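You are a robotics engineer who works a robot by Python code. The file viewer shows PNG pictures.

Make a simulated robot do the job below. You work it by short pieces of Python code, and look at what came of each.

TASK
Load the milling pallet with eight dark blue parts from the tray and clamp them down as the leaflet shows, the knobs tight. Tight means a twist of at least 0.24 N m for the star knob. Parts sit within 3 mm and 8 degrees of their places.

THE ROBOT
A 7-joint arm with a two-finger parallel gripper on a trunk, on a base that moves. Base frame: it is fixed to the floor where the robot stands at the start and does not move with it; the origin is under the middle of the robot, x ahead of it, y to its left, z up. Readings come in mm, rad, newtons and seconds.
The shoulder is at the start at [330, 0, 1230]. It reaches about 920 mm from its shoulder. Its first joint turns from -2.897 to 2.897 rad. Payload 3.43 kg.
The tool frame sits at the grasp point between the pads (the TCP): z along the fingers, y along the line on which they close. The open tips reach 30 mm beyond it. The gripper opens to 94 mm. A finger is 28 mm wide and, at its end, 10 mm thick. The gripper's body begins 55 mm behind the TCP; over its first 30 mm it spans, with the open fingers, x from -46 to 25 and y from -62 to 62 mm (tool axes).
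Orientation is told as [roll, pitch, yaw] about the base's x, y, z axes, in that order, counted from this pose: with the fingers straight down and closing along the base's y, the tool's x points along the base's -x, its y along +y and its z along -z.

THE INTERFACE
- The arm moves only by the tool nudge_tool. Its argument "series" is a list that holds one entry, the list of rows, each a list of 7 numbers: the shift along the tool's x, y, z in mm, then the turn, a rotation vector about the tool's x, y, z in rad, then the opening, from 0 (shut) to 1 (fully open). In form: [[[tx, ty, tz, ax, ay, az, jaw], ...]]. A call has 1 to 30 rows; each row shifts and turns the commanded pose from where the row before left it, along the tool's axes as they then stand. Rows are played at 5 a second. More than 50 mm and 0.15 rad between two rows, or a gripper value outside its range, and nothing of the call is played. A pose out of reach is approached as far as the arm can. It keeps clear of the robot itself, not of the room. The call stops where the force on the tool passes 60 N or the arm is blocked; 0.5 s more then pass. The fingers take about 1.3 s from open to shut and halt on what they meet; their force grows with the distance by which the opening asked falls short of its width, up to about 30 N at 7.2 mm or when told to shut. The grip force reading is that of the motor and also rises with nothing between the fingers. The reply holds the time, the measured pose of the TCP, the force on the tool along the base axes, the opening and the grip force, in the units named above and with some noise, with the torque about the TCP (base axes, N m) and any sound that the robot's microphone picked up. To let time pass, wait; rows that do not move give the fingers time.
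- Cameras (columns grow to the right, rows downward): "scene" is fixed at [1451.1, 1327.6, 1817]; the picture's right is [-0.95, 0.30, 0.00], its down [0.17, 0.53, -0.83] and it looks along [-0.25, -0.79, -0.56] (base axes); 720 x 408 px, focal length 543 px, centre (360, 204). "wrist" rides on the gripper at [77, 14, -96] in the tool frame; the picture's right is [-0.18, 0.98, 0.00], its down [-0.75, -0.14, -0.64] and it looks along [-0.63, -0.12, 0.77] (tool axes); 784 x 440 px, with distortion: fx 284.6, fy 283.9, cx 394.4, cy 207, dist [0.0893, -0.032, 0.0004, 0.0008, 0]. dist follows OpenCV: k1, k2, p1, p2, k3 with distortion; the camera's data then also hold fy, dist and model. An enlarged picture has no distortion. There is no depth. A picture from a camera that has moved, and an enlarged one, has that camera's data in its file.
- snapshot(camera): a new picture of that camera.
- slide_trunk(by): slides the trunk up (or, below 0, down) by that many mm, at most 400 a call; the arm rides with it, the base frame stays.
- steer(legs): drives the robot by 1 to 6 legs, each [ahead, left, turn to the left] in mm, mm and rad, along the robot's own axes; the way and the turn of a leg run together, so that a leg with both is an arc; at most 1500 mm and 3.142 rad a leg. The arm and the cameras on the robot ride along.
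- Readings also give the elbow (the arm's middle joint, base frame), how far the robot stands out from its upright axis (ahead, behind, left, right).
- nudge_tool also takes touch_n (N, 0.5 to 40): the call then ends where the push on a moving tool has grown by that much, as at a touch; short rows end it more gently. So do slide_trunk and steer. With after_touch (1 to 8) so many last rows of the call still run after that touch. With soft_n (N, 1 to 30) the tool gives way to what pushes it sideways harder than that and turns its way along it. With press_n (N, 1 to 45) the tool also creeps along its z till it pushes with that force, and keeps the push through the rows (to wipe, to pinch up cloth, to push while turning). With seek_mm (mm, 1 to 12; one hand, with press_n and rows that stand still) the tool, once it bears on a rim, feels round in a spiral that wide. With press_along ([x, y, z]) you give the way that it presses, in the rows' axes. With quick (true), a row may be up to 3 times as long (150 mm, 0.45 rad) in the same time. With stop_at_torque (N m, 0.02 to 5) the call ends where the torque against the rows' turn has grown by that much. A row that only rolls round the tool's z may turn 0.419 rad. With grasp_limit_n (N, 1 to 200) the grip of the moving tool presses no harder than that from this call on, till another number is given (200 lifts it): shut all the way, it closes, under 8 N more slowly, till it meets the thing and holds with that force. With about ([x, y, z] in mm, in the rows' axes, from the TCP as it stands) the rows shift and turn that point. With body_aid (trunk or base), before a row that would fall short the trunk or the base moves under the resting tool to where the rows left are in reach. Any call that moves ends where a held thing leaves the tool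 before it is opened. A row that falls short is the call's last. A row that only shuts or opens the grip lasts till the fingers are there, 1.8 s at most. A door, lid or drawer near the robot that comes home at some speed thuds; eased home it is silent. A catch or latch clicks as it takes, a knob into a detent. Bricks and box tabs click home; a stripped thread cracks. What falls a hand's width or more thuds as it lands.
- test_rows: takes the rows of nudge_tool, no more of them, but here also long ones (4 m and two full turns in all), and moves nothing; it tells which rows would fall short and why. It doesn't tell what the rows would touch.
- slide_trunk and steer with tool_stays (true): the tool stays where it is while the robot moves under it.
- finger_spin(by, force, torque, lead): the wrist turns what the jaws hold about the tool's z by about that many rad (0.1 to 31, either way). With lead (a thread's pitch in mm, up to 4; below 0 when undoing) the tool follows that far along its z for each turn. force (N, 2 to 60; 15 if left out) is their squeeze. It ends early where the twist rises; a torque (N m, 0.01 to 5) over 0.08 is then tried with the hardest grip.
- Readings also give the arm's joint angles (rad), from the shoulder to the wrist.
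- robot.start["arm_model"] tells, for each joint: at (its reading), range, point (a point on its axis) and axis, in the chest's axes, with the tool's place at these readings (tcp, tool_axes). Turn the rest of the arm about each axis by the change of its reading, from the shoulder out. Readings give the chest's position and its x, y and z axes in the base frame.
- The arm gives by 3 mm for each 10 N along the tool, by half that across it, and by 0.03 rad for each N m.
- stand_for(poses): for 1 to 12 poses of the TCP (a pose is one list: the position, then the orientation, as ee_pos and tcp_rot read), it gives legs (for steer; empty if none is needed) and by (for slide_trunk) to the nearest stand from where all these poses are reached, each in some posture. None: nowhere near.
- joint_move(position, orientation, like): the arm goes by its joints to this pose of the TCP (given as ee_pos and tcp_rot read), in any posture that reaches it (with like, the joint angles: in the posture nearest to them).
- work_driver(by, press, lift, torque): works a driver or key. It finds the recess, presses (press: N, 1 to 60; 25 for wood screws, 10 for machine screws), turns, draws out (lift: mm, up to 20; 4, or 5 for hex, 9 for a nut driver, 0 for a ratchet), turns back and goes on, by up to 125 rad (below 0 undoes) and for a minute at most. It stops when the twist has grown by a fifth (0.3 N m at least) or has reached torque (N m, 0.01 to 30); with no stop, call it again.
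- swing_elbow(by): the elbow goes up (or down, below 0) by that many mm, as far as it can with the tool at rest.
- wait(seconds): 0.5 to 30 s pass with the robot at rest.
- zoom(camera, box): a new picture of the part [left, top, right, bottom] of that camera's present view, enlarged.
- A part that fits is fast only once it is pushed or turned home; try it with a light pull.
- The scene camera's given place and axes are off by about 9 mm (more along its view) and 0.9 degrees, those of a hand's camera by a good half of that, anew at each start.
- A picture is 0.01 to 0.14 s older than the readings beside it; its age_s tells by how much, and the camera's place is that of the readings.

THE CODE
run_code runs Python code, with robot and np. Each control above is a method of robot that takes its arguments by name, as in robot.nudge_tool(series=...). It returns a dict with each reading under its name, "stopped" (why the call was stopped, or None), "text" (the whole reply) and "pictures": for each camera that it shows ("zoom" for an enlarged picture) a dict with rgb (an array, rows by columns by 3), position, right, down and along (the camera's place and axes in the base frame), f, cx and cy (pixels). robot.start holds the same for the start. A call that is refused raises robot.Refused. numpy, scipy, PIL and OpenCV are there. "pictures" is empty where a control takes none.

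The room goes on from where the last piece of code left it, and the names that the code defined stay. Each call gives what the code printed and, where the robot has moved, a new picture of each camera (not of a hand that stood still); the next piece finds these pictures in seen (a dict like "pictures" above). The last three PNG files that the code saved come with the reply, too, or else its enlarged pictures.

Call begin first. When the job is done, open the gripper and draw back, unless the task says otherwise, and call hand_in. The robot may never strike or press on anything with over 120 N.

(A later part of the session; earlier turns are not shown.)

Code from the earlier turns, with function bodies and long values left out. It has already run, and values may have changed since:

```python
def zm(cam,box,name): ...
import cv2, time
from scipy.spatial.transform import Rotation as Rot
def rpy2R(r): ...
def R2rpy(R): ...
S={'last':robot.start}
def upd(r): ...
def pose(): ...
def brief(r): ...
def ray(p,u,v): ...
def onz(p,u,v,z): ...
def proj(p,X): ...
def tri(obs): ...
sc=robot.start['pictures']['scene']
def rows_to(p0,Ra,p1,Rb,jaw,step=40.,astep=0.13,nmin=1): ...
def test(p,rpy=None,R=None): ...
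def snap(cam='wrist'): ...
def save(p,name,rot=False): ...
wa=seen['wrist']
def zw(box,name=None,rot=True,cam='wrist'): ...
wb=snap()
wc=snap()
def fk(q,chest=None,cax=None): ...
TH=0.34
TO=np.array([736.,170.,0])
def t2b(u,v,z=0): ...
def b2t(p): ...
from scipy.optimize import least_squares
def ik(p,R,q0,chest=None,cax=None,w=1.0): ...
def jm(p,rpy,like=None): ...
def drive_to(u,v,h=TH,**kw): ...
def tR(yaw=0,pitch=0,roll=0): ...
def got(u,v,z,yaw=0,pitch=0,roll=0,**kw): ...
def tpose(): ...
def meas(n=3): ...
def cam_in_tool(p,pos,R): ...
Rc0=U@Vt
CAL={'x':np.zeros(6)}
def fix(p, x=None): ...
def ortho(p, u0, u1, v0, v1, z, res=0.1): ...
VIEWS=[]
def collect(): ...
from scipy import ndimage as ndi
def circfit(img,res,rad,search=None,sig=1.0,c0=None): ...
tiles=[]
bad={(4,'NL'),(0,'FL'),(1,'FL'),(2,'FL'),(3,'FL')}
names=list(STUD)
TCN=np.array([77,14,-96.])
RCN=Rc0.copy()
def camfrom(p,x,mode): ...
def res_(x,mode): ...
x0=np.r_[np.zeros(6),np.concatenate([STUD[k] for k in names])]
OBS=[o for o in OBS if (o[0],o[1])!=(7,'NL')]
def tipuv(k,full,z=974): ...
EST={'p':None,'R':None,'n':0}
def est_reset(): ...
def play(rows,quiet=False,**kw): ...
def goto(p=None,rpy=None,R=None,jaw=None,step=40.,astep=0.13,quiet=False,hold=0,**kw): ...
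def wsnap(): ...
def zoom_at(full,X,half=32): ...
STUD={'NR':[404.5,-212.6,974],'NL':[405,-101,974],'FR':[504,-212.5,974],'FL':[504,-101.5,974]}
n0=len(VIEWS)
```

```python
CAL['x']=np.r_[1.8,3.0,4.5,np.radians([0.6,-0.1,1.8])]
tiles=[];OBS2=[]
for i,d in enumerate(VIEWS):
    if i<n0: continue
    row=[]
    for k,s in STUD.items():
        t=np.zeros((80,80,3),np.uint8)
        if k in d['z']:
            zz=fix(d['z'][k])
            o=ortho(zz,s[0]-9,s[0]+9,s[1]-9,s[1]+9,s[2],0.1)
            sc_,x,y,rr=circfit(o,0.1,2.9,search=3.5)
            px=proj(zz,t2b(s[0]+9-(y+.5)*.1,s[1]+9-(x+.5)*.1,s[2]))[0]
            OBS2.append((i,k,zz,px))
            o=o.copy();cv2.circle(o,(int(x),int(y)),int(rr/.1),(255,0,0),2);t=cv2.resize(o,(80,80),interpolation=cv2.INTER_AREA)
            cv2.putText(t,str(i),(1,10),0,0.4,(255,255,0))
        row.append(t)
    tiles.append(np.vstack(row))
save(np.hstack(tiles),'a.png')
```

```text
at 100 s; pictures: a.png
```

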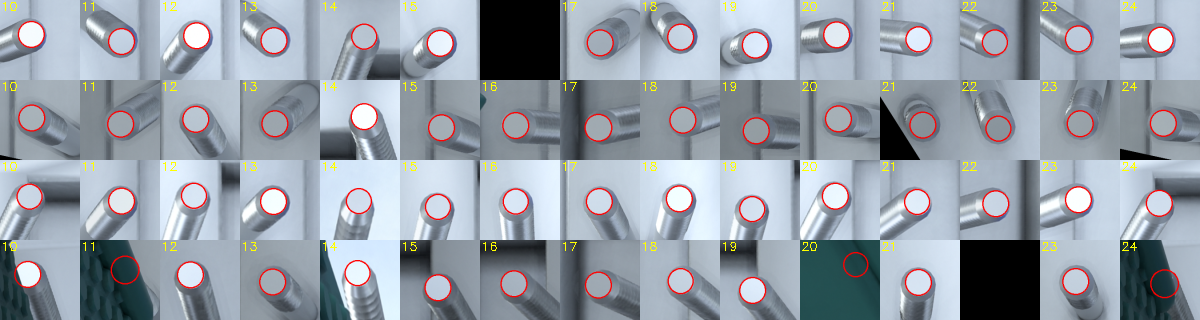

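```python
ALL=OBS+[o for o in OBS2 if (o[0],o[1]) not in {(11,'FL'),(20,'FL'),(24,'FL'),(10,'FL')}]
# normalised image coordinates
NO=[(i,names.index(k),np.array([(px[0]-p['cx'])/p['f'],(px[1]-p['cy'])/p['f']])) for i,k,p,px in ALL]
def rawpose(p):
    raw=p.get('raw',p);Rc=np.array([raw['right'],raw['down'],raw['along']]).T;U,_,Vt=np.linalg.svd(Rc)
    return np.array(raw['position'],float),U@Vt
# mean reported camera-in-tool
ts=[];Rs=[]
for d in VIEWS:
    c,Rc=rawpose(d['full']);p,R=d['full']['tool'];ts.append(R.T@(c-p));Rs.append(R.T@Rc)
TCN=np.mean(ts,0);RCN=Rot.from_matrix(np.array(Rs)).mean().as_matrix()
print('reported',TCN,np.std(ts,0),RCN,np.std([Rot.from_matrix(RCN.T@r).as_rotvec() for r in Rs],0))
nv=len(VIEWS)
def toolfromcam(p):
    c,Rc=rawpose(p);R=Rc@RCN.T;return c-R@TCN,R
T1=[d['full']['tool'] for d in VIEWS];T2=[toolfromcam(d['full']) for d in VIEWS];T3=[d['full'].get('est') for d in VIEWS]
def unpack(x):
    return x[:6],x[6:18].reshape(4,3),x[18:18+6*nv].reshape(nv,6),x[18+6*nv:]
def ba(x,sg,usef=False):
    m,st,dv,ex=unpack(x);out=[]
    tc=TCN+RCN@m[:3];Rct=RCN@Rot.from_rotvec(m[3:]).as_matrix()
    P=[];RR=[]
    for i in range(nv):
        p=T1[i][0]+dv[i,:3];R=Rot.from_rotvec(dv[i,3:]).as_matrix()@T1[i][1];P.append(p);RR.append(R)
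        out+= [dv[i,:3]/sg[0],dv[i,3:]/sg[1],(p-T2[i][0])/sg[2],Rot.from_matrix(R@T2[i][1].T).as_rotvec()/sg[3]]
    for i,j,n in NO:
        X=(RR[i]@Rct).T@(t2b(*st[j])-P[i]-RR[i]@tc)
        out.append((X[:2]/X[2]*(1+(ex[0] if usef else 0))-n)/0.0005)
    out.append(ex/1.0)
    return np.concatenate(out)
x0=np.r_[CAL['x'],np.concatenate([STUD[k] for k in names]),np.zeros(6*nv),0]
for usef in (False,True):
    s=least_squares(ba,x0,args=([0.7,0.0015,0.7,0.0015],usef),x_scale='jac')
    m,st,dv,ex=unpack(s.x);cov=np.linalg.inv(s.jac.T@s.jac);sd=np.sqrt(np.diag(cov))
    print('mount',m[:3],np.degrees(m[3:]),'sd',sd[:3],np.degrees(sd[3:6]),'f',ex,sd[-1]);print(st,sd[6:9])
    pr=s.fun[:12*nv].reshape(nv,4,3);print('prior rms',np.sqrt((pr**2).mean((0,2))),'img rms',np.sqrt((s.fun[12*nv:]**2).mean()))
    print([round(np.linalg.norm(st[a]-st[b]),2) for a,b in [(0,1),(2,3),(0,2),(1,3),(0,3),(1,2)]])
    if not usef: sol=s
m,st,dv,ex=unpack(sol.x)
for i in range(n0,nv):
    p=T1[i][0]+dv[i,:3];R=Rot.from_rotvec(dv[i,3:]).as_matrix()@T1[i][1]
    print(i,'ee',T1[i][0]-p,'cam',T2[i][0]-p,'est',T3[i][0]-p,Rot.from_matrix(T3[i][1]@R.T).as_rotvec()*1000)
```

```text
reported [ 76.631  13.833 -96.16 ] [0.852 0.939 1.022] [[-0.184 -0.754 -0.631]
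 [ 0.983 -0.141 -0.118]
 [ 0.    -0.642  0.767]] [0.002 0.001 0.001]
mount [3.173 2.131 2.135] [ 0.229 -0.104  0.589] sd [0.416 0.454 0.791] [0.054 0.125 0.161] f [0.] 1.0
[[ 405.305 -213.514  974.994]
 [ 402.813 -101.734  974.99 ]
 [ 505.11  -211.288  974.987]
 [ 502.584  -99.518  974.99 ]] [0.228 0.224 0.572]
prior rms [0.812 0.516 0.909 0.456] img rms 0.24083365933856601
[np.float64(111.81), np.float64(111.8), np.float64(99.83), np.float64(99.8), np.float64(149.86), np.float64(149.89)]
mount [3.166 2.129 2.078] [ 0.231 -0.103  0.592] sd [0.417 0.454 0.834] [0.055 0.125 0.161] f [0.] 0.0023474751047978457
[[ 405.314 -213.505  975.   ]
 [ 402.826 -101.747  974.994]
 [ 505.092 -211.279  974.998]
 [ 502.571  -99.54   975.002]] [0.232 0.229 0.573]
prior rms [0.813 0.516 0.908 0.456] img rms 0.24009910229460663
[np.float64(111.79), np.float64(111.77), np.float64(99.8), np.float64(99.77), np.float64(149.82), np.float64(149.85)]
10 ee [ 0.294  0.991 -0.059] cam [-0.109  2.093  0.228] est [ 0.313  0.531 -0.859] [-0.017  1.43   1.876]
11 ee [-0.453 -0.629 -0.363] cam [-0.34  -0.218  0.726] est [ 0.117  0.409 -0.096] [-1.291  1.546 -1.553]
12 ee [-1.032  0.377  0.693] cam [ 0.523 -0.078  0.476] est [0.264 0.622 0.193] [ 1.41   1.842 -0.837]
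13 ee [ 0.876  0.522 -0.399] cam [-0.279  0.308 -0.394] est [-0.711  0.187 -3.059] [-1.835  2.283  0.166]
14 ee [-0.068 -0.107  0.261] cam [ 0.298 -0.451 -0.319] est [-0.831 -0.142 -0.572] [2.176 1.621 2.125]
15 ee [0.585 0.255 0.349] cam [-0.475 -0.9   -0.811] est [ 0.374 -0.406  0.092] [0.788 0.447 0.828]
16 ee [-0.208 -0.642  0.691] cam [ 0.039 -0.049  0.178] est [-0.005 -0.303 -0.121] [3.767 3.749 1.196]
17 ee [ 0.348 -0.185  1.013] cam [ 0.253 -0.67   0.698] est [ 0.494 -0.233 -0.799] [ 4.429 -1.073  0.527]
18 ee [0.878 0.153 0.174] cam [ 0.601 -0.163 -0.799] est [1.12  0.202 0.687] [-2.798  0.453  1.018]
19 ee [ 0.035  0.411 -0.063] cam [-0.952  0.068 -0.479] est [-0.149  0.15   0.049] [ 4.609  2.059 -2.908]
20 ee [-0.381  0.072  0.552] cam [-0.467  0.492 -0.808] est [-0.142 -0.7    0.702] [ 0.473 -3.435 -1.818]
21 ee [ 0.648  0.297 -0.656] cam [-0.072 -1.04  -0.648] est [-0.435 -0.254  0.219] [-2.345 -2.623 -3.993]
22 ee [-0.001  0.702  0.023] cam [-1.528  0.155 -0.409] est [-0.446 -0.149 -2.127] [-1.148  0.579  0.626]
23 ee [-0.09  -0.425 -0.47 ] cam [-0.151 -0.009  0.133] est [-1.395  0.376 -2.02 ] [ 2.408 -1.889  0.924]
24 ee [0.18  1.042 1.065] cam [-0.348 -0.183 -0.509] est [-0.251  0.055 -0.373] [-2.39   0.873  1.717]
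at 100 s; pictures: none, as the robot has not moved
```

```python
SP=np.array([[-50,-56],[-50,56],[50,-56],[50,56.]])
def stud_from(y):
    c,s=np.cos(y[3]),np.sin(y[3]);return np.c_[y[0]+SP[:,0]*c-SP[:,1]*s,y[1]+SP[:,0]*s+SP[:,1]*c,np.full(4,y[2])]
def ba2(y):
    x=np.r_[y[:6],stud_from(y[6:10]).ravel(),y[10:],0]
    f=ba(x,[0.65,0.001,0.65,0.001]);f[12*nv:]*=3;return f
s2=least_squares(ba2,np.r_[sol.x[:6],454,-156.5,975,0.022,sol.x[18:-1]],x_scale='jac')
sd=np.sqrt(np.diag(np.linalg.inv(s2.jac.T@s2.jac)));print(s2.x[:3],np.degrees(s2.x[3:6]),s2.x[6:10],sd[:10])
CAL['x']=s2.x[:6].copy()
TC=TCN+RCN@CAL['x'][:3];RC=RCN@Rot.from_rotvec(CAL['x'][3:]).as_matrix();print(TC,RC)
PAL=dict(c=t2b(*s2.x[6:8]),th=TH+s2.x[9],ztip=s2.x[8])
# from now on the working frame is the pallet's: origin at its middle
TH_T,TO_T=TH,TO.copy()
def tab2b(u,v,z=0): return TO_T+np.array([u*np.cos(TH_T)-v*np.sin(TH_T),u*np.sin(TH_T)+v*np.cos(TH_T),z])
def b2tab(p):
    d=np.array(p,float)-TO_T;c,s=np.cos(TH_T),np.sin(TH_T)
    return np.stack([d[...,0]*c+d[...,1]*s,-d[...,0]*s+d[...,1]*c,d[...,2]],-1)
TH=PAL['th'];TO=PAL['c'].copy();ZT=PAL['ztip'];print(TH,TO,ZT)
STUD={k:[*SP[i],ZT] for i,k in enumerate(names)}
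dv=s2.x[10:].reshape(nv,6)
def withtool(p,pos,R):
    q=dict(p);q['position']=pos+R@TC;q['right'],q['down'],q['along']=(R@RC).T;q['T']=(pos,R);return q
TV=[(T1[i][0]+dv[i,:3],Rot.from_rotvec(dv[i,3:]).as_matrix()@T1[i][1]) for i in range(nv)]
def grid(img,u0,u1,v0,v1,res,step=20,col=(255,255,0)):
    img=np.ascontiguousarray(img).copy()
    for u in np.arange(np.ceil(u0/step)*step,u1+.01,step):
        y=int(round((u1-u)/res-.5));cv2.line(img,(0,y),(8,y),col,1);cv2.putText(img,'%g'%u,(10,y+4),0,0.38,col,1)
        for v in np.arange(np.ceil(v0/step)*step,v1+.01,step):
            x=int(round((v1-v)/res-.5));cv2.drawMarker(img,(x,y),(255,0,0),cv2.MARKER_CROSS,5,1)
    for v in np.arange(np.ceil(v0/step)*step,v1+.01,step):
        x=int(round((v1-v)/res-.5));cv2.line(img,(x,0),(x,8),col,1);cv2.putText(img,'%g'%v,(x-10,20),0,0.38,col,1)
    return img
for i,n in ((13,'a.png'),(18,'b.png')):
    f=withtool(VIEWS[i]['full'],*TV[i]);save(grid(ortho(f,-140,140,-150,190,920,0.4),-140,140,-150,190,0.4),n)
```

```text
[2.975 2.17  1.778] [ 0.222 -0.033  0.504] [ 453.936 -156.475  974.894    0.024] [0.208 0.319 0.417 0.    0.001 0.001 0.117 0.116 0.506 0.002]
[ 73.325  16.24  -96.19 ] [[-0.191 -0.754 -0.628]
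 [ 0.982 -0.15  -0.118]
 [-0.005 -0.639  0.769]]
0.3642473618868036 [1216.133  173.864    0.   ] 974.8943137371622
at 100 s; pictures: a.png, b.png
```

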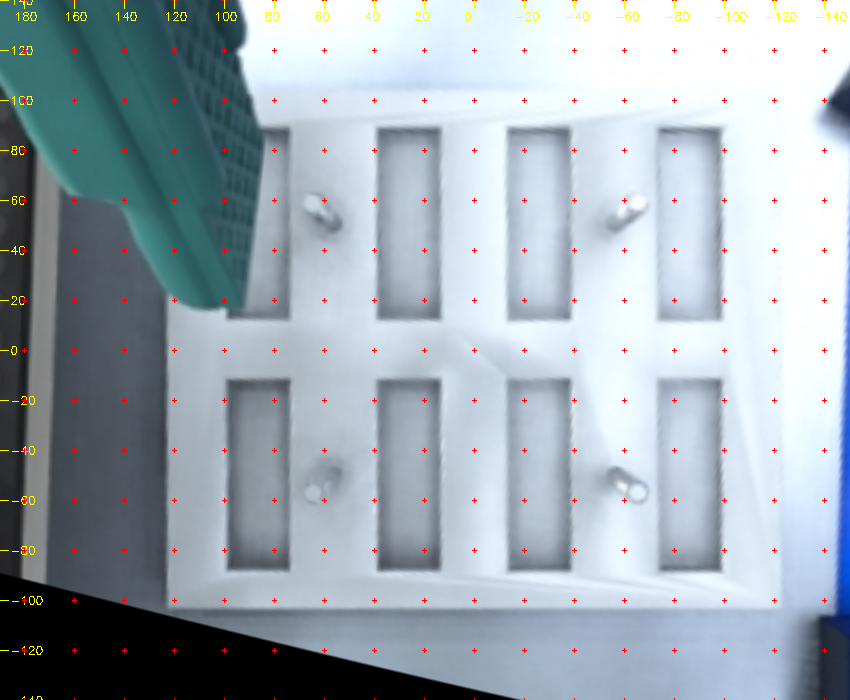

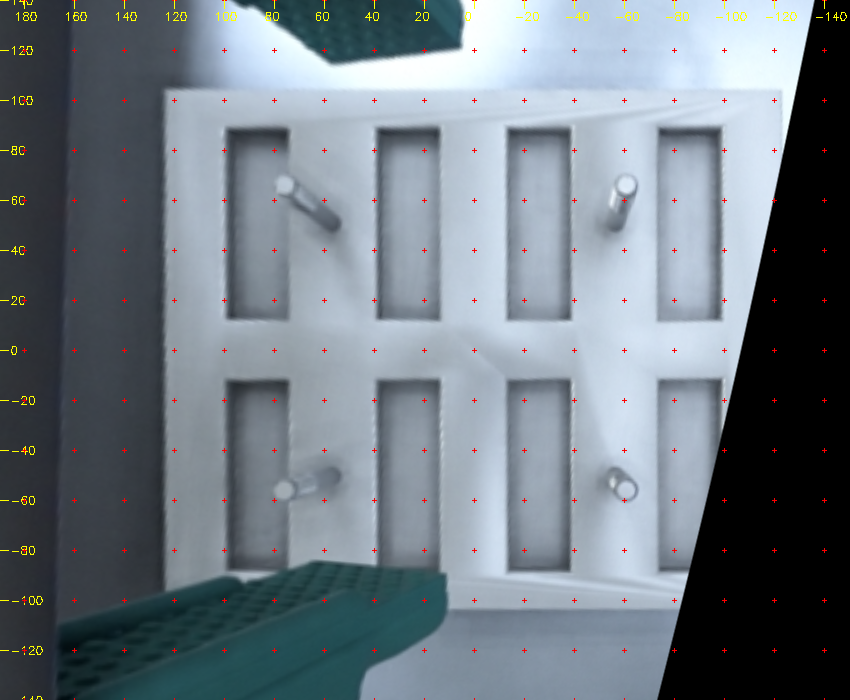

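```python
def fuse():
    # best tool pose from the tool reading, the camera reading and the commanded pose
    p=snap();a=pose();b=toolfromcam(p)
    return p,a,b
def wsnap():
    p=snap();a=pose();b=toolfromcam(p)
    pos=(a[0]+b[0])/2
    if EST['p'] is not None and EST['n']>2 and np.linalg.norm(EST['p']-pos)<2.0: pos=(a[0]+b[0]+EST['p'])/3
    R=Rot.from_matrix(np.array([a[1],b[1]])).mean().as_matrix()
    return withtool(p,pos,R)
def wzoom(full,box):
    return withtool(robot.zoom(camera='wrist',box=[int(round(b)) for b in box])['pictures']['zoom'],*full['T'])
def zoom_at(full,X,half=32):
    u,v=proj(full,X)[0]
    hw,hh=half,half*440/784
    if not(3<u<781 and 3<v<437): return None
    u=min(max(u,hw),784-hw);v=min(max(v,hh),440-hh)
    return wzoom(full,(u-hw,v-hh,u+hw,v+hh))
def intool(p): return withtool(p,np.zeros(3),np.eye(3))
def plane_img(p,O,A,B,a0,a1,b0,b1,res):
    # picture of a plane: columns along A, rows along B
    aa,bb=np.meshgrid(np.arange(a0,a1,res)+res/2,np.arange(b0,b1,res)+res/2)
    X=np.array(O,float)+aa[...,None]*np.array(A,float)+bb[...,None]*np.array(B,float)
    m=proj(p,X.reshape(-1,3)).reshape(*aa.shape,2).astype(np.float32)-0.5
    return cv2.remap(p['rgb'],m[...,0],m[...,1],cv2.INTER_LINEAR)
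def grid2(img,a0,a1,b0,b1,res,step=10):
    img=np.ascontiguousarray(img).copy()
    for b in np.arange(np.ceil(b0/step)*step,b1,step):
        y=int(round((b-b0)/res-.5));cv2.putText(img,'%g'%b,(2,y+4),0,0.38,(255,255,0),1)
        for a in np.arange(np.ceil(a0/step)*step,a1,step):
            cv2.drawMarker(img,(int(round((a-a0)/res-.5)),y),(255,0,0),cv2.MARKER_CROSS,5,1)
    for a in np.arange(np.ceil(a0/step)*step,a1,step): cv2.putText(img,'%g'%a,(int((a-a0)/res)-8,12),0,0.38,(255,255,0),1)
    return img
r=got(-60,-20,1100,0,0,jaw=0.3,hold=4)
f=wsnap();z=wzoom(f,(260,100,560,290))
save(grid2(plane_img(intool(z),[14,0,0],[0,1,0],[0,0,1],-50,50,-60,45,0.15),-50,50,-60,45,0.15),'a.png')
save(z,'b.png',True)
r=got(-20,-20,1150,1.2,0,jaw=1.0,hold=2);f=wsnap();save(f,'c.png',True)
```

```text
t 101.3 pos [1166.7, 133.4, 1099.8] rot [-0.005, 0.0, 0.366] F [0.2, 0.5, -0.3] T [-0.01, 0.04, 0.01] w 28.4 gf 0.1 stop None
    mean force: [-0.56, -0.2, 0.2] | joints allow a turn about the tool's z of: [1.92, -4.189]
t 103.8 pos [1206.2, 147.4, 1150.2] rot [0.003, -0.002, 1.567] F [0.0, -0.1, 0.3] T [-0.01, -0.01, 0.02] w 93.6 gf 0.0 stop None
    mean force: [-0.39, -0.23, 0.12] | joints allow a turn about the tool's z of: [3.142, -2.793]
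at 104 s; pictures: scene, wrist, a.png, b.png, c.png
```

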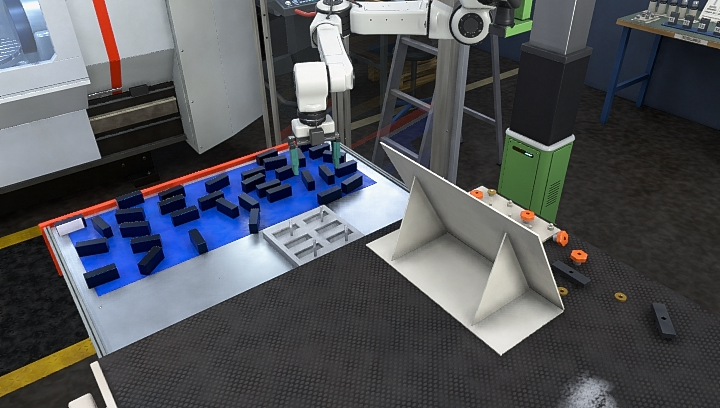

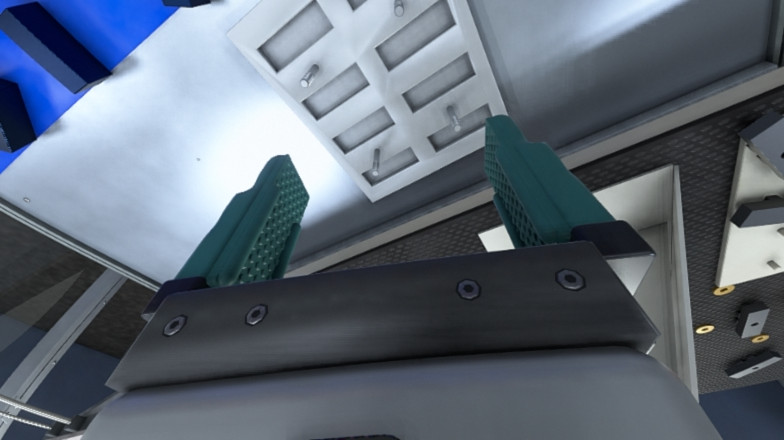

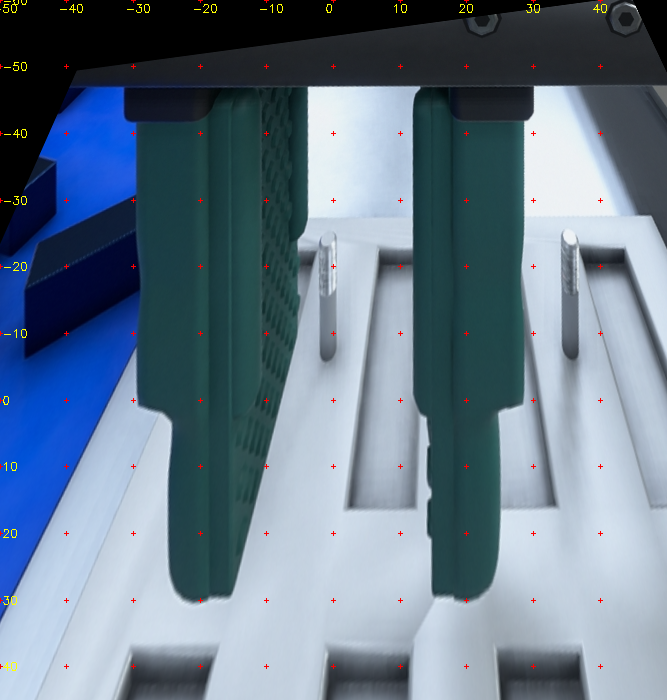

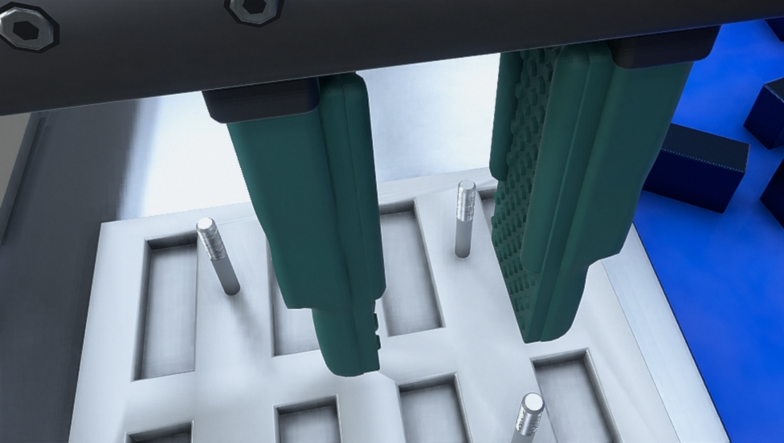

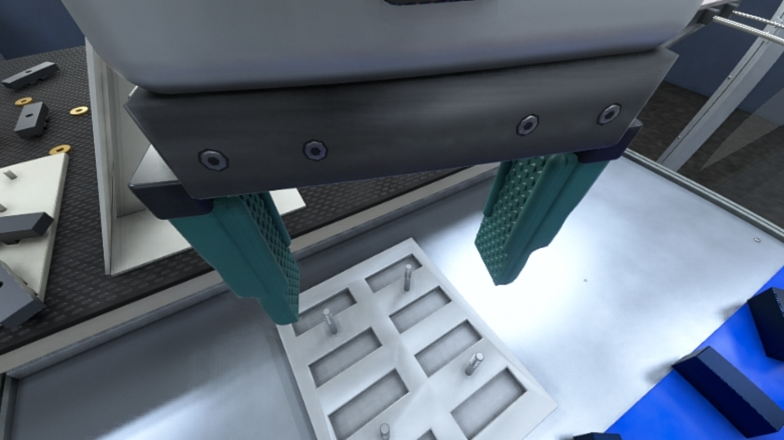

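```python
def unrot(u,v): return 784-u,440-v
print('table edge',[b2t(onz(f,*unrot(u,v),1001)) for u,v in [(0,357),(200,283),(490,163)]])
print('stand base',[b2t(onz(f,*unrot(u,v),1005)) for u,v in [(108,275),(304,208),(298,190)]])
print('leaf TR',b2t(tri([(fix(wb),329,246),(sc,380,141)])[0]),'BR',b2t(tri([(fix(wa),241,61),(fix(wb),291,104),(fix(wc),297,156)])[0]),b2t(tri([(fix(wa),241,61),(fix(wb),291,104)])[0]))
r=got(-90,-260,1230,0,0.2)
f1=wsnap()
save(grid(ortho(f1,-330,300,-560,-80,930,0.7),-330,300,-560,-80,0.7,50),'a.png')
```

```text
table edge [array([-284.71 ,  148.201, 1001.   ]), array([-139.987,  135.306, 1001.   ]), array([ 229.821,  122.965, 1001.   ])]
stand base [array([-207.644,  186.94 , 1005.   ]), array([ -20.628,  175.101, 1005.   ]), array([ -15.087,  209.033, 1005.   ])]
leaf TR [ -66.662  185.98  1267.605] BR [-320.318  256.914 1092.928] [-264.72   222.885 1049.512]
t 106.5 pos [1225.6, -100.3, 1231.7] rot [0.001, 0.198, 0.368] F [-0.2, 0.4, 0.6] T [0.01, 0.02, -0.01] w 93.6 gf 0.1 stop None
    joints allow a turn about the tool's z of: [2.618, -3.491]
at 106 s; pictures: scene, wrist, a.png
```

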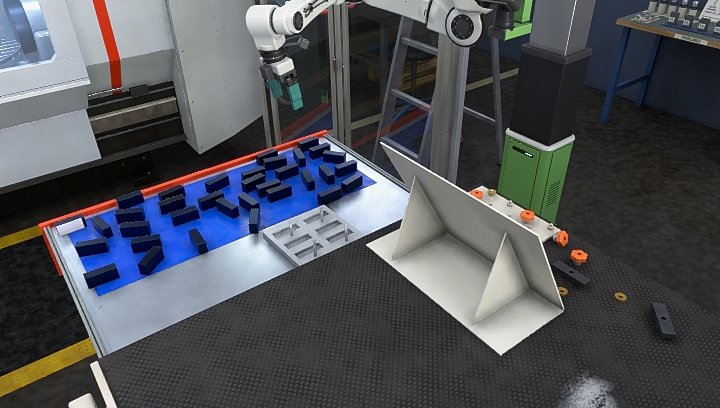

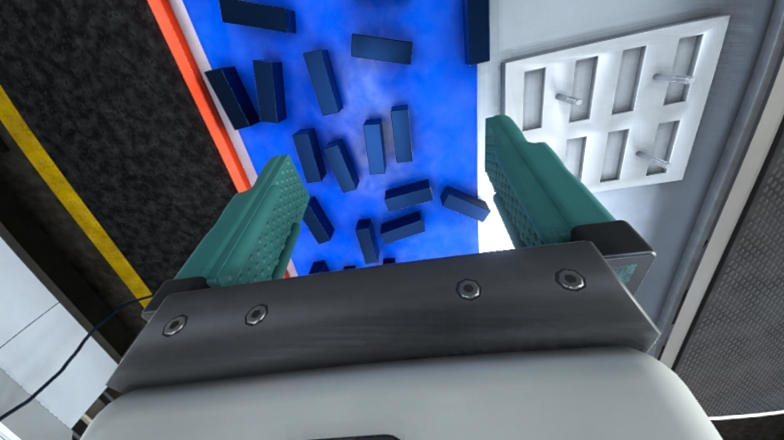

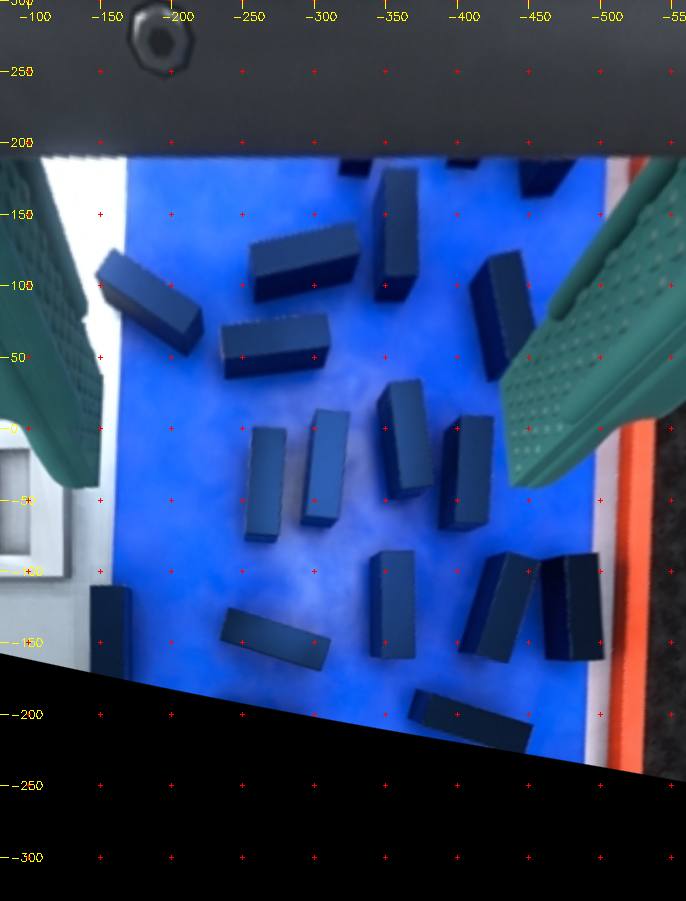

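```python
za=wzoom(f1,(290,20,510,230));save(za,'a.png',True)
r=got(-130,-270,1080,0,0.1)
f2=wsnap();zb=wzoom(f2,(250,0,560,200));save(zb,'b.png',True)
r=got(-110,-250,1080,-1.2,0.0)
f3=wsnap();zc=wzoom(f3,(250,0,560,200));save(zc,'c.png',True)
```

```text
t 107.7 pos [1189.9, -124.7, 1079.2] rot [-0.002, 0.096, 0.369] F [-0.5, -0.5, 1.3] T [0.02, -0.05, 0.0] w 93.6 gf 0.0 stop None
    joints allow a turn about the tool's z of: [2.443, -3.491]
t 110.1 pos [1201.8, -97.7, 1079.8] rot [-0.001, -0.004, -0.838] F [-0.3, -0.3, -1.0] T [0.01, -0.02, 0.0] w 93.6 gf 0.0 stop None
    joints allow a turn about the tool's z of: [1.222, -4.712]
at 110 s; pictures: scene, wrist, a.png, b.png, c.png
```

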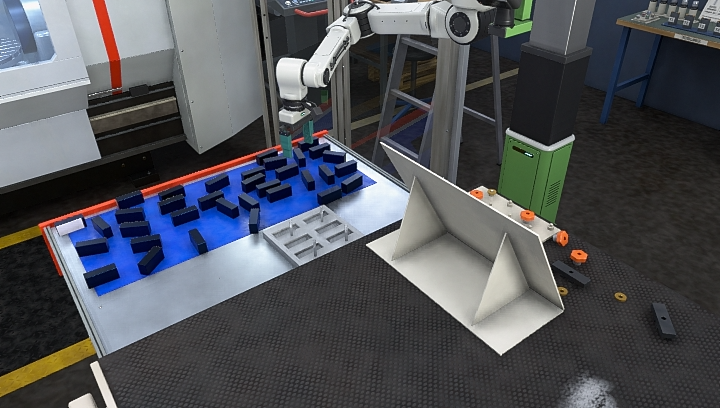

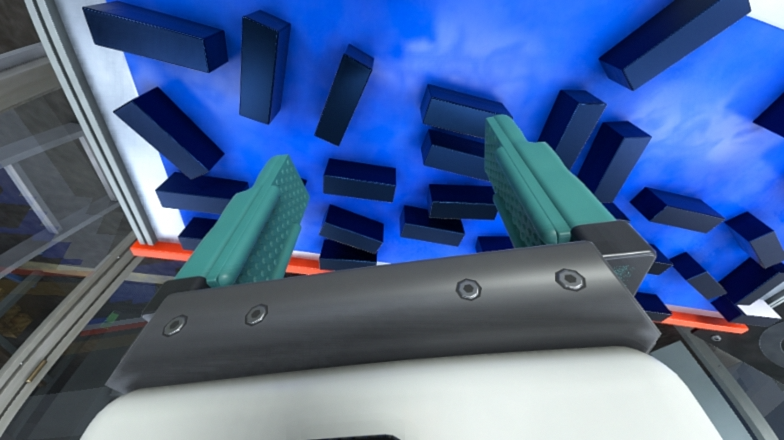

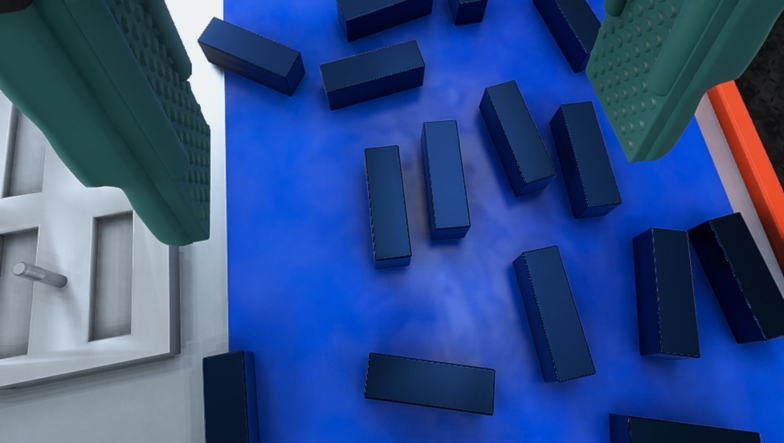

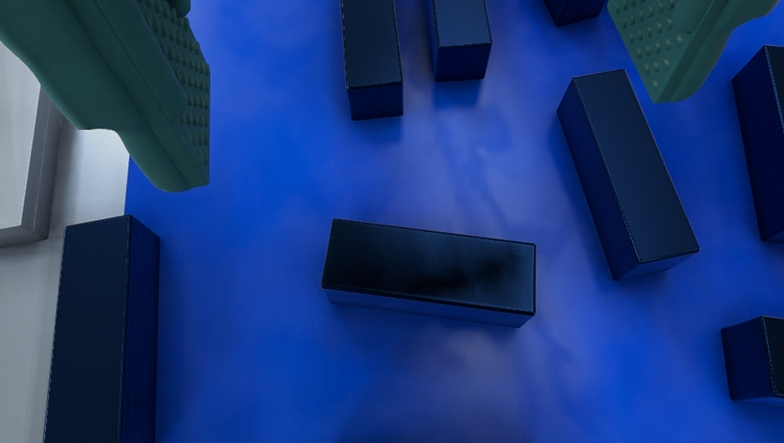

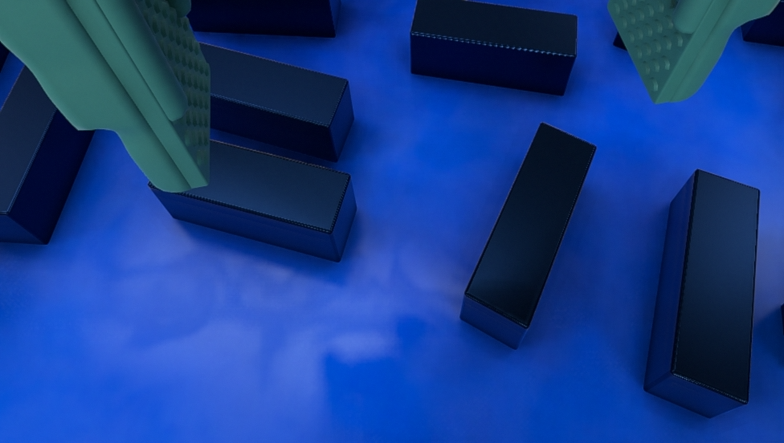

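```python
def box_edges(C,Rb,dims,cam):
    # visible edges of a box: centre C, axes Rb (columns), full sizes dims
    h=np.array(dims)/2;c=Rb.T@(cam-C);E=[]
    for ax in range(3):
        a,b=[i for i in range(3) if i!=ax]
        for sa in(-1,1):
            for sb in(-1,1):
                va=sa*c[a]>h[a];vb=sb*c[b]>h[b]
                if va or vb: E.append((ax,a,b,sa,sb,va!=vb))
    return E
def edge_pts(C,Rb,dims,e,ts):
    ax,a,b,sa,sb,_=e;h=np.array(dims)/2
    P=np.zeros((len(ts),3));P[:,ax]=ts*h[ax];P[:,a]=sa*h[a];P[:,b]=sb*h[b]
    return C+P@Rb.T
def feat(p):
    if '_f' not in p:
        a=np.sqrt(p['rgb'].astype(np.float32)+4)*16
        p['_f']=cv2.GaussianBlur(a,(0,0),0.8)
        r,g,b=[p['rgb'][...,i].astype(int) for i in range(3)]
        m=((g>r*1.35+4)&(g>b*0.92)&(g>28)).astype(np.uint8)
        m=cv2.morphologyEx(m,cv2.MORPH_OPEN,np.ones((5,5),np.uint8))
        p['_g']=cv2.dilate(m,np.ones((9,9),np.uint8))>0
    return p['_f']
def search_edges(p,uv,nrm,rng):
    F=feat(p);H,W=F.shape[:2];s=np.arange(-rng-1,rng+1.01,0.5)
    tg=np.stack([-nrm[:,1],nrm[:,0]],1);acc=0
    for o in(-1.5,0,1.5):
        xs=(uv[:,0,None]+o*tg[:,0,None]+s*nrm[:,0,None]-.5).astype(np.float32);ys=(uv[:,1,None]+o*tg[:,1,None]+s*nrm[:,1,None]-.5).astype(np.float32)
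        acc=acc+cv2.remap(F,xs,ys,cv2.INTER_LINEAR,borderMode=cv2.BORDER_REPLICATE)/3
    g=np.linalg.norm(acc[:,4:]-acc[:,:-4],axis=2);ss=s[2:-2]
    gw=g*np.exp(-0.5*(ss/(rng*0.9))**2);i=gw.argmax(1);j=np.clip(i,1,len(ss)-2);k=np.arange(len(i))
    den=g[k,j-1]-2*g[k,j]+g[k,j+1];off=np.clip(0.5*(g[k,j-1]-g[k,j+1])/np.where(np.abs(den)<1e-6,-1,den),-1,1)
    d=ss[j]+0.5*off;q=uv+d[:,None]*nrm
    ok=(q[:,0]>3)&(q[:,0]<W-3)&(q[:,1]>3)&(q[:,1]<H-3)&(g[k,i]>10)
    qi=np.clip(q.astype(int),0,[W-1,H-1]);ok&=~p['_g'][qi[:,1],qi[:,0]]
    return q,ok,g[k,i]
def fit_model(curves,x0,pics,rngs=(6,3,1.5,1.0),prior=None,draw=None):
    # curves(x,cam,keys)->(keys,list of Nx3 arrays); rngs in mm
    x=np.array(x0,float);x00=x.copy()
    for rg in rngs:
        data=[]
        for p in pics:
            keys,Cs=curves(x,p['position'],None);qs=[];ns=[];ws=[]
            for P in Cs:
                uv=proj(p,P);t=np.gradient(uv,axis=0);t/=np.linalg.norm(t,axis=1)[:,None]+1e-9;n=np.stack([-t[:,1],t[:,0]],1)
                sc_=p['f']/max(20,((P-p['position'])@p['along']).mean())
                q,ok,g=search_edges(p,uv,n,max(2.5,rg*sc_));qs.append(q);ns.append(n);ws.append(ok*np.minimum(g,40)/40/sc_)
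            data.append((p,keys,np.vstack(qs),np.vstack(ns),np.concatenate(ws)))
        def f(x):
            out=[]
            for p,keys,q,n,w in data:
                uv=proj(p,np.vstack(curves(x,p['position'],keys)[1]));out.append(((uv-q)*n).sum(1)*w)
            if prior is not None: out.append((x-x00)/np.array(prior)*0.3)
            return np.concatenate(out)
        s=least_squares(f,x,loss='cauchy',f_scale=max(0.2,rg/5),x_scale='jac');x=s.x
    w=np.concatenate([d[4] for d in data]);e=s.fun[:len(w)][w>0]
    info=(int((w>0).sum()),round(float(np.median(np.abs(e))),2) if len(e) else None)
    if draw:
        ims=[]
        for p in pics:
            im=(255*(p['rgb']/255.)**0.7).astype(np.uint8).copy()
            for P in curves(x,p['position'],None)[1]:
                for u,v in proj(p,P):
                    if abs(u)<5e3 and abs(v)<5e3: cv2.circle(im,(int(u),int(v)),1,(255,255,0),-1)
            ims.append(im[::-1,::-1][:440])
        save(np.vstack(ims),draw)
    return x,info
def Rz(a): return Rot.from_rotvec([0,0,a]).as_matrix()
def boxcurves(par):
    def cv(x,cam,keys):
        C,Rb,dims=par(x)
        if keys is None: keys=box_edges(C,Rb,dims,cam)
        return keys,[edge_pts(C,Rb,dims,e,np.linspace(-.88,.88,max(5,int(dims[e[0]]/2.5)))) for e in keys]
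    return cv
full=lambda x:(t2b(x[0],x[1],x[5]-x[6]/2),Rz(TH+x[2]),(x[3],x[4],x[6]))
def zp(p,u,v): return (p,784-u,443-v)
print([b2t(tri([zp(zb,*a),zp(zc,*b),zp(za,*c)])[0]) for a,b,c in [((333,219),(465,293),(369,353)),((321,287),(527,328),(365,398)),((536,244),(541,123),(495,369)),((534,314),(596,146),(493,414))]])
for g in ([-146,-272,1.27],[-36,-266,-0.03],[-122,-358,0]):
    x,i=fit_model(boxcurves(full),g+[72,22,932,30],[za,zb,zc],draw='a.png' if g[0]==-146 else None);print(x,i)
```

```text
[array([-125.926, -239.794,  933.511]), array([-148.12 , -233.174,  931.805]), array([-148.211, -311.539,  931.587]), array([-170.306, -304.119,  933.081])]
Traceback (most recent call last):
  File "code31", line 80, in <module>
    x,i=fit_model(boxcurves(full),g+[72,22,932,30],[za,zb,zc],draw='a.png' if g[0]==-146 else None);print(x,i)
        ~~~~~~~~~^^^^^^^^^^^^^^^^^^^^^^^^^^^^^^^^^^^^^^^^^^^^^^^^^^^^^^^^^^^^^^^^^^^^^^^^^^^^^^^^^^
  File "code31", line 56, in fit_model
    s=least_squares(f,x,loss='cauchy',f_scale=max(0.2,rg/5),x_scale='jac');x=s.x
  File "code31", line 53, in f
    uv=proj(p,np.vstack(curves(x,p['position'],keys)[1]));out.append(((uv-q)*n).sum(1)*w)
                                                                       ~~^~
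ValueError: operands could not be broadcast together with shapes (538,2) (72,2)
at 110 s; pictures: none, as the robot has not moved
```

```python
def boxcurves(par):
    def cv(x,cam,keys):
        C,Rb,dims=par(x)
        if keys is None: keys=box_edges(C,Rb,dims,cam)
        return keys,[edge_pts(C,Rb,dims,e,np.linspace(-.88,.88,(26,10,10)[e[0]])) for e in keys]
    return cv
fullbox=lambda x:(t2b(x[0],x[1],x[5]-x[6]/2),Rz(TH+x[2]),(x[3],x[4],x[6]))
for g in ([-148,-272,1.27],[-36,-266,-0.03],[-122,-358,0]):
    x,i=fit_model(boxcurves(fullbox),g+[74,23,932,30],[za,zb,zc],rngs=(4,2,1.5,1),prior=[20,20,1,10,10,10,10],draw='a.png' if g[0]==-148 else None);print(x,i)
```

```text
[-147.957 -272.58     1.268   75.343   24.167  930.669   34.298] (291, 0.18)
[ -38.681 -265.997   -0.069   74.775   23.338  935.724   36.572] (325, 0.15)
[-123.703 -358.669    0.003   75.78    23.356  931.183   34.611] (358, 0.16)
at 110 s; pictures: a.png
```

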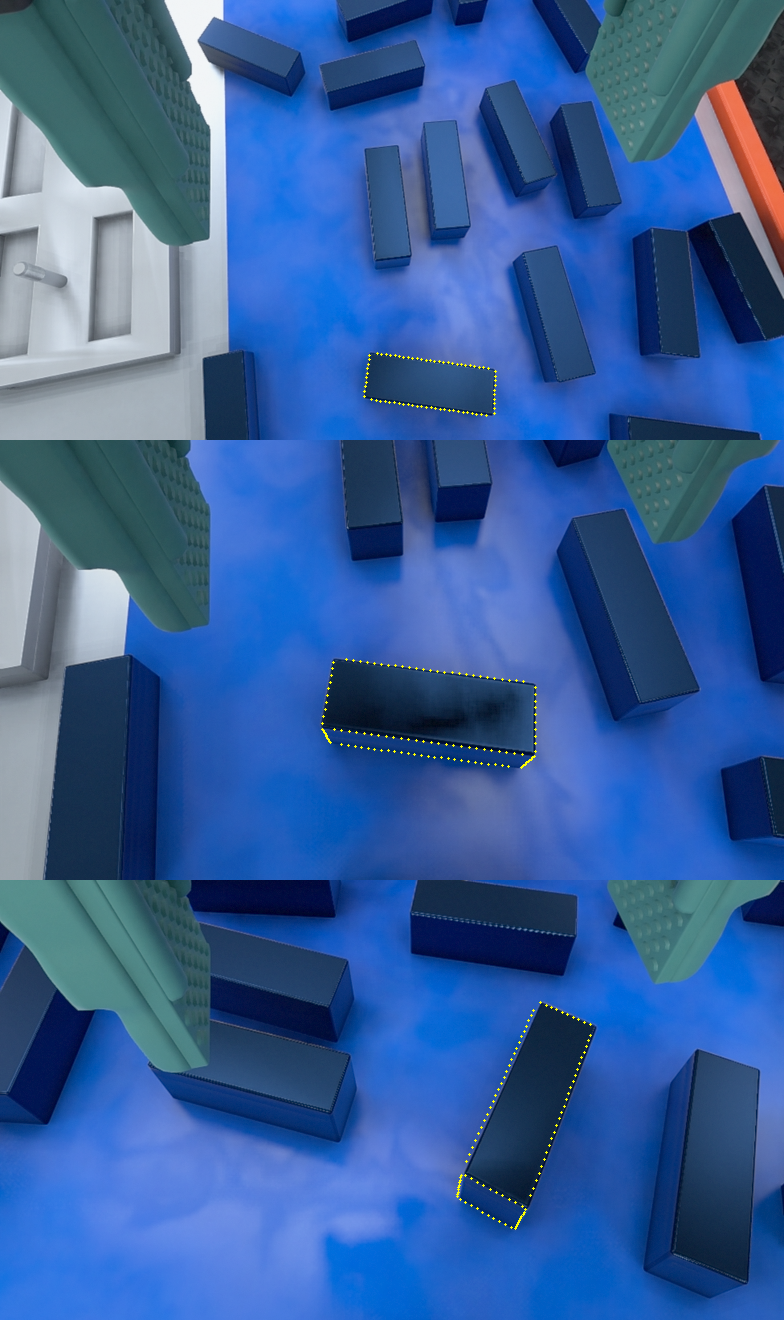

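```python
tiles=[]
for i,k in ((11,'NR'),(13,'NL'),(18,'NR'),(23,'FL')):
    z=withtool(VIEWS[i]['z'][k],*TV[i]);s=STUD[k]
    tiles.append(grid(ortho(z,s[0]-45,s[0]+45,s[1]-50,s[1]+50,920,0.2),s[0]-45,s[0]+45,s[1]-50,s[1]+50,0.2,10)[:450,:500])
save(np.vstack([np.hstack(tiles[:2]),np.hstack(tiles[2:])]),'a.png')
r=got(-60,-20,1040,0,0.25)
f=wsnap();z1=zoom_at(f,t2b(-50,-26,920),110);save(z1,'b.png',True)
save(grid(ortho(z1,-100,0,-55,5,920,0.125),-100,0,-55,5,0.125,10),'c.png')
```

```text
t 112.6 pos [1168.2, 132.8, 1040.3] rot [-0.004, 0.247, 0.363] F [0.0, -0.1, -0.3] T [0.02, -0.02, 0.0] w 93.6 gf 0.0 stop None
    joints allow a turn about the tool's z of: [1.92, -4.014]
at 113 s; pictures: scene, wrist, a.png, b.png, c.png
```

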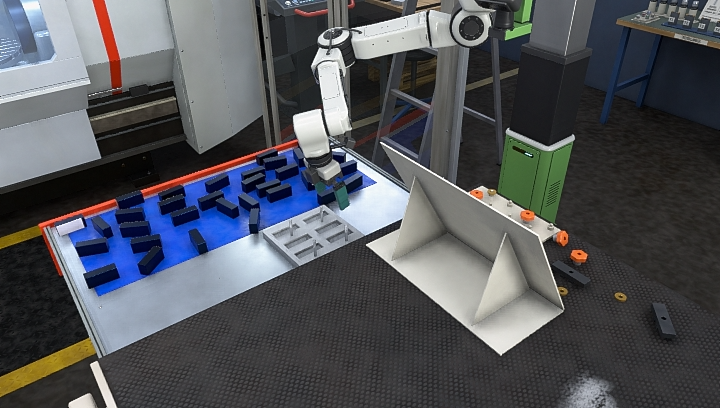

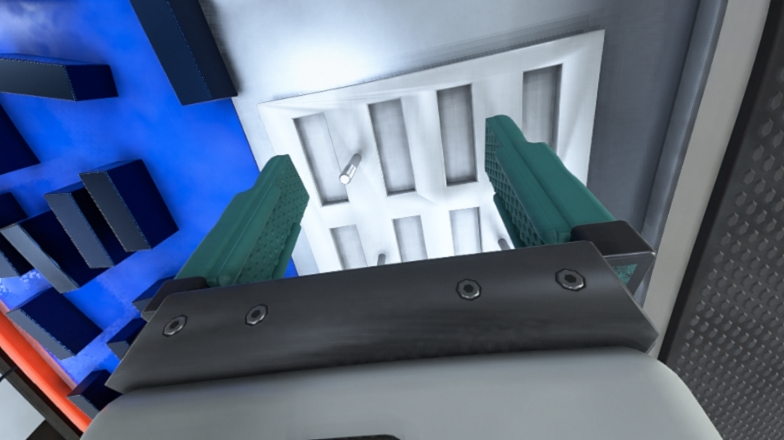

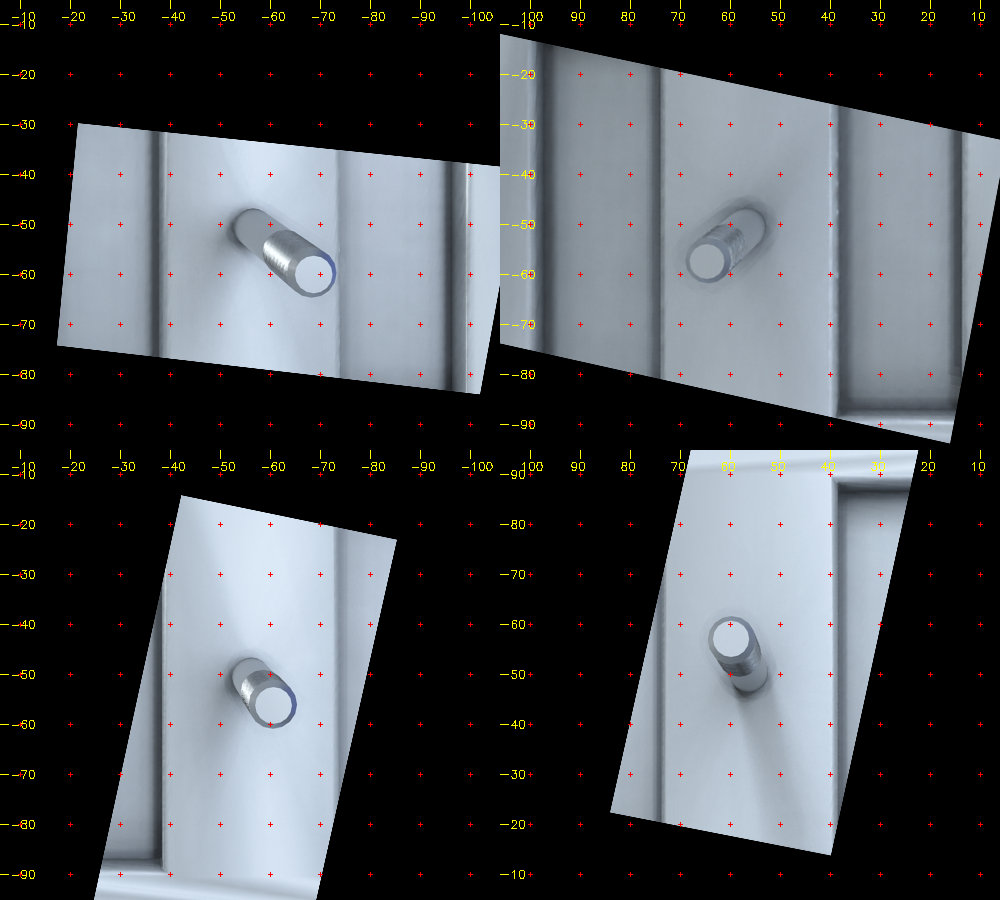

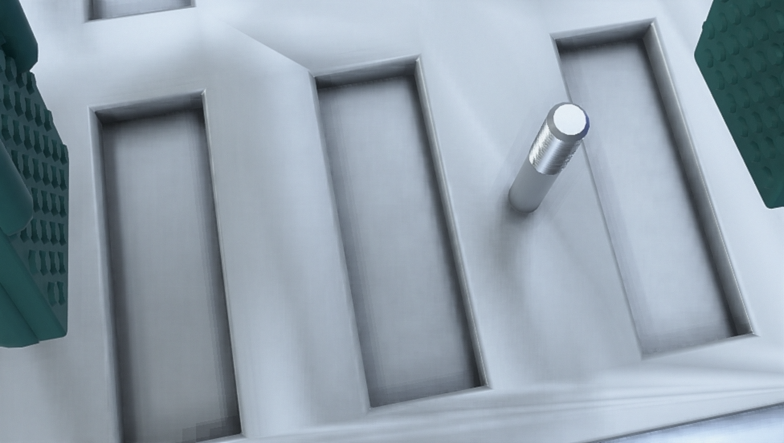

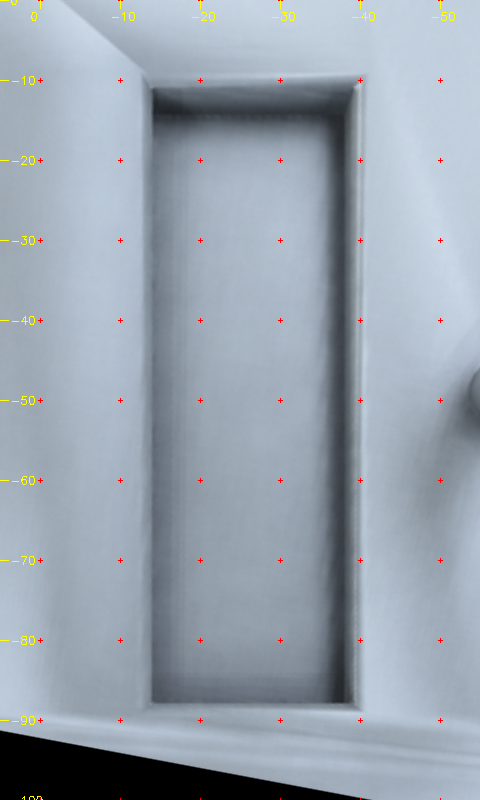

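```python
PL,PW,PH,PZ=75.0,23.5,35.0,933.0
OFF=22.
def hover_part(g,z=995,jaw=0.40,name='a.png'):
    u,v,yaw=g
    r=got(u+OFF*np.cos(yaw),v+OFF*np.sin(yaw),z,yaw,jaw=jaw,hold=2,quiet=True)
    f=wsnap();zz=zoom_at(f,t2b(u,v,PZ-8),150)
    par=lambda x:(t2b(x[0],x[1],x[3]-PH/2),Rz(TH+x[2]),(PL,PW,PH))
    x,i=fit_model(boxcurves(par),[u,v,yaw,PZ],[zz],rngs=(6,4,2,1,1),prior=[20,20,1,2],draw=name)
    print('part',x,i,'tool',b2t(f['T'][0]),'est',b2t(EST['p']))
    return x,f,zz
r=got(-140,-250,1060,0.6,quiet=True)
x,f,zz=hover_part([-148,-272.5,1.268],jaw=0.5)
print(fit_model(boxcurves(fullbox),[*x[:3],PL,PW,PZ,PH],[zz],rngs=(1.5,1,1),prior=[20,20,1,10,10,0.01,10]))
```

```text
part [-146.398 -270.651    1.268  932.486] (130, 0.13) tool [-141.386 -251.752  994.563] est [-141.468 -251.621  994.8  ]
(array([-146.638, -270.74 ,    1.267,   74.923,   23.485,  933.   ,   25.821]), (131, 0.08))
at 116 s; pictures: scene, wrist, a.png
```

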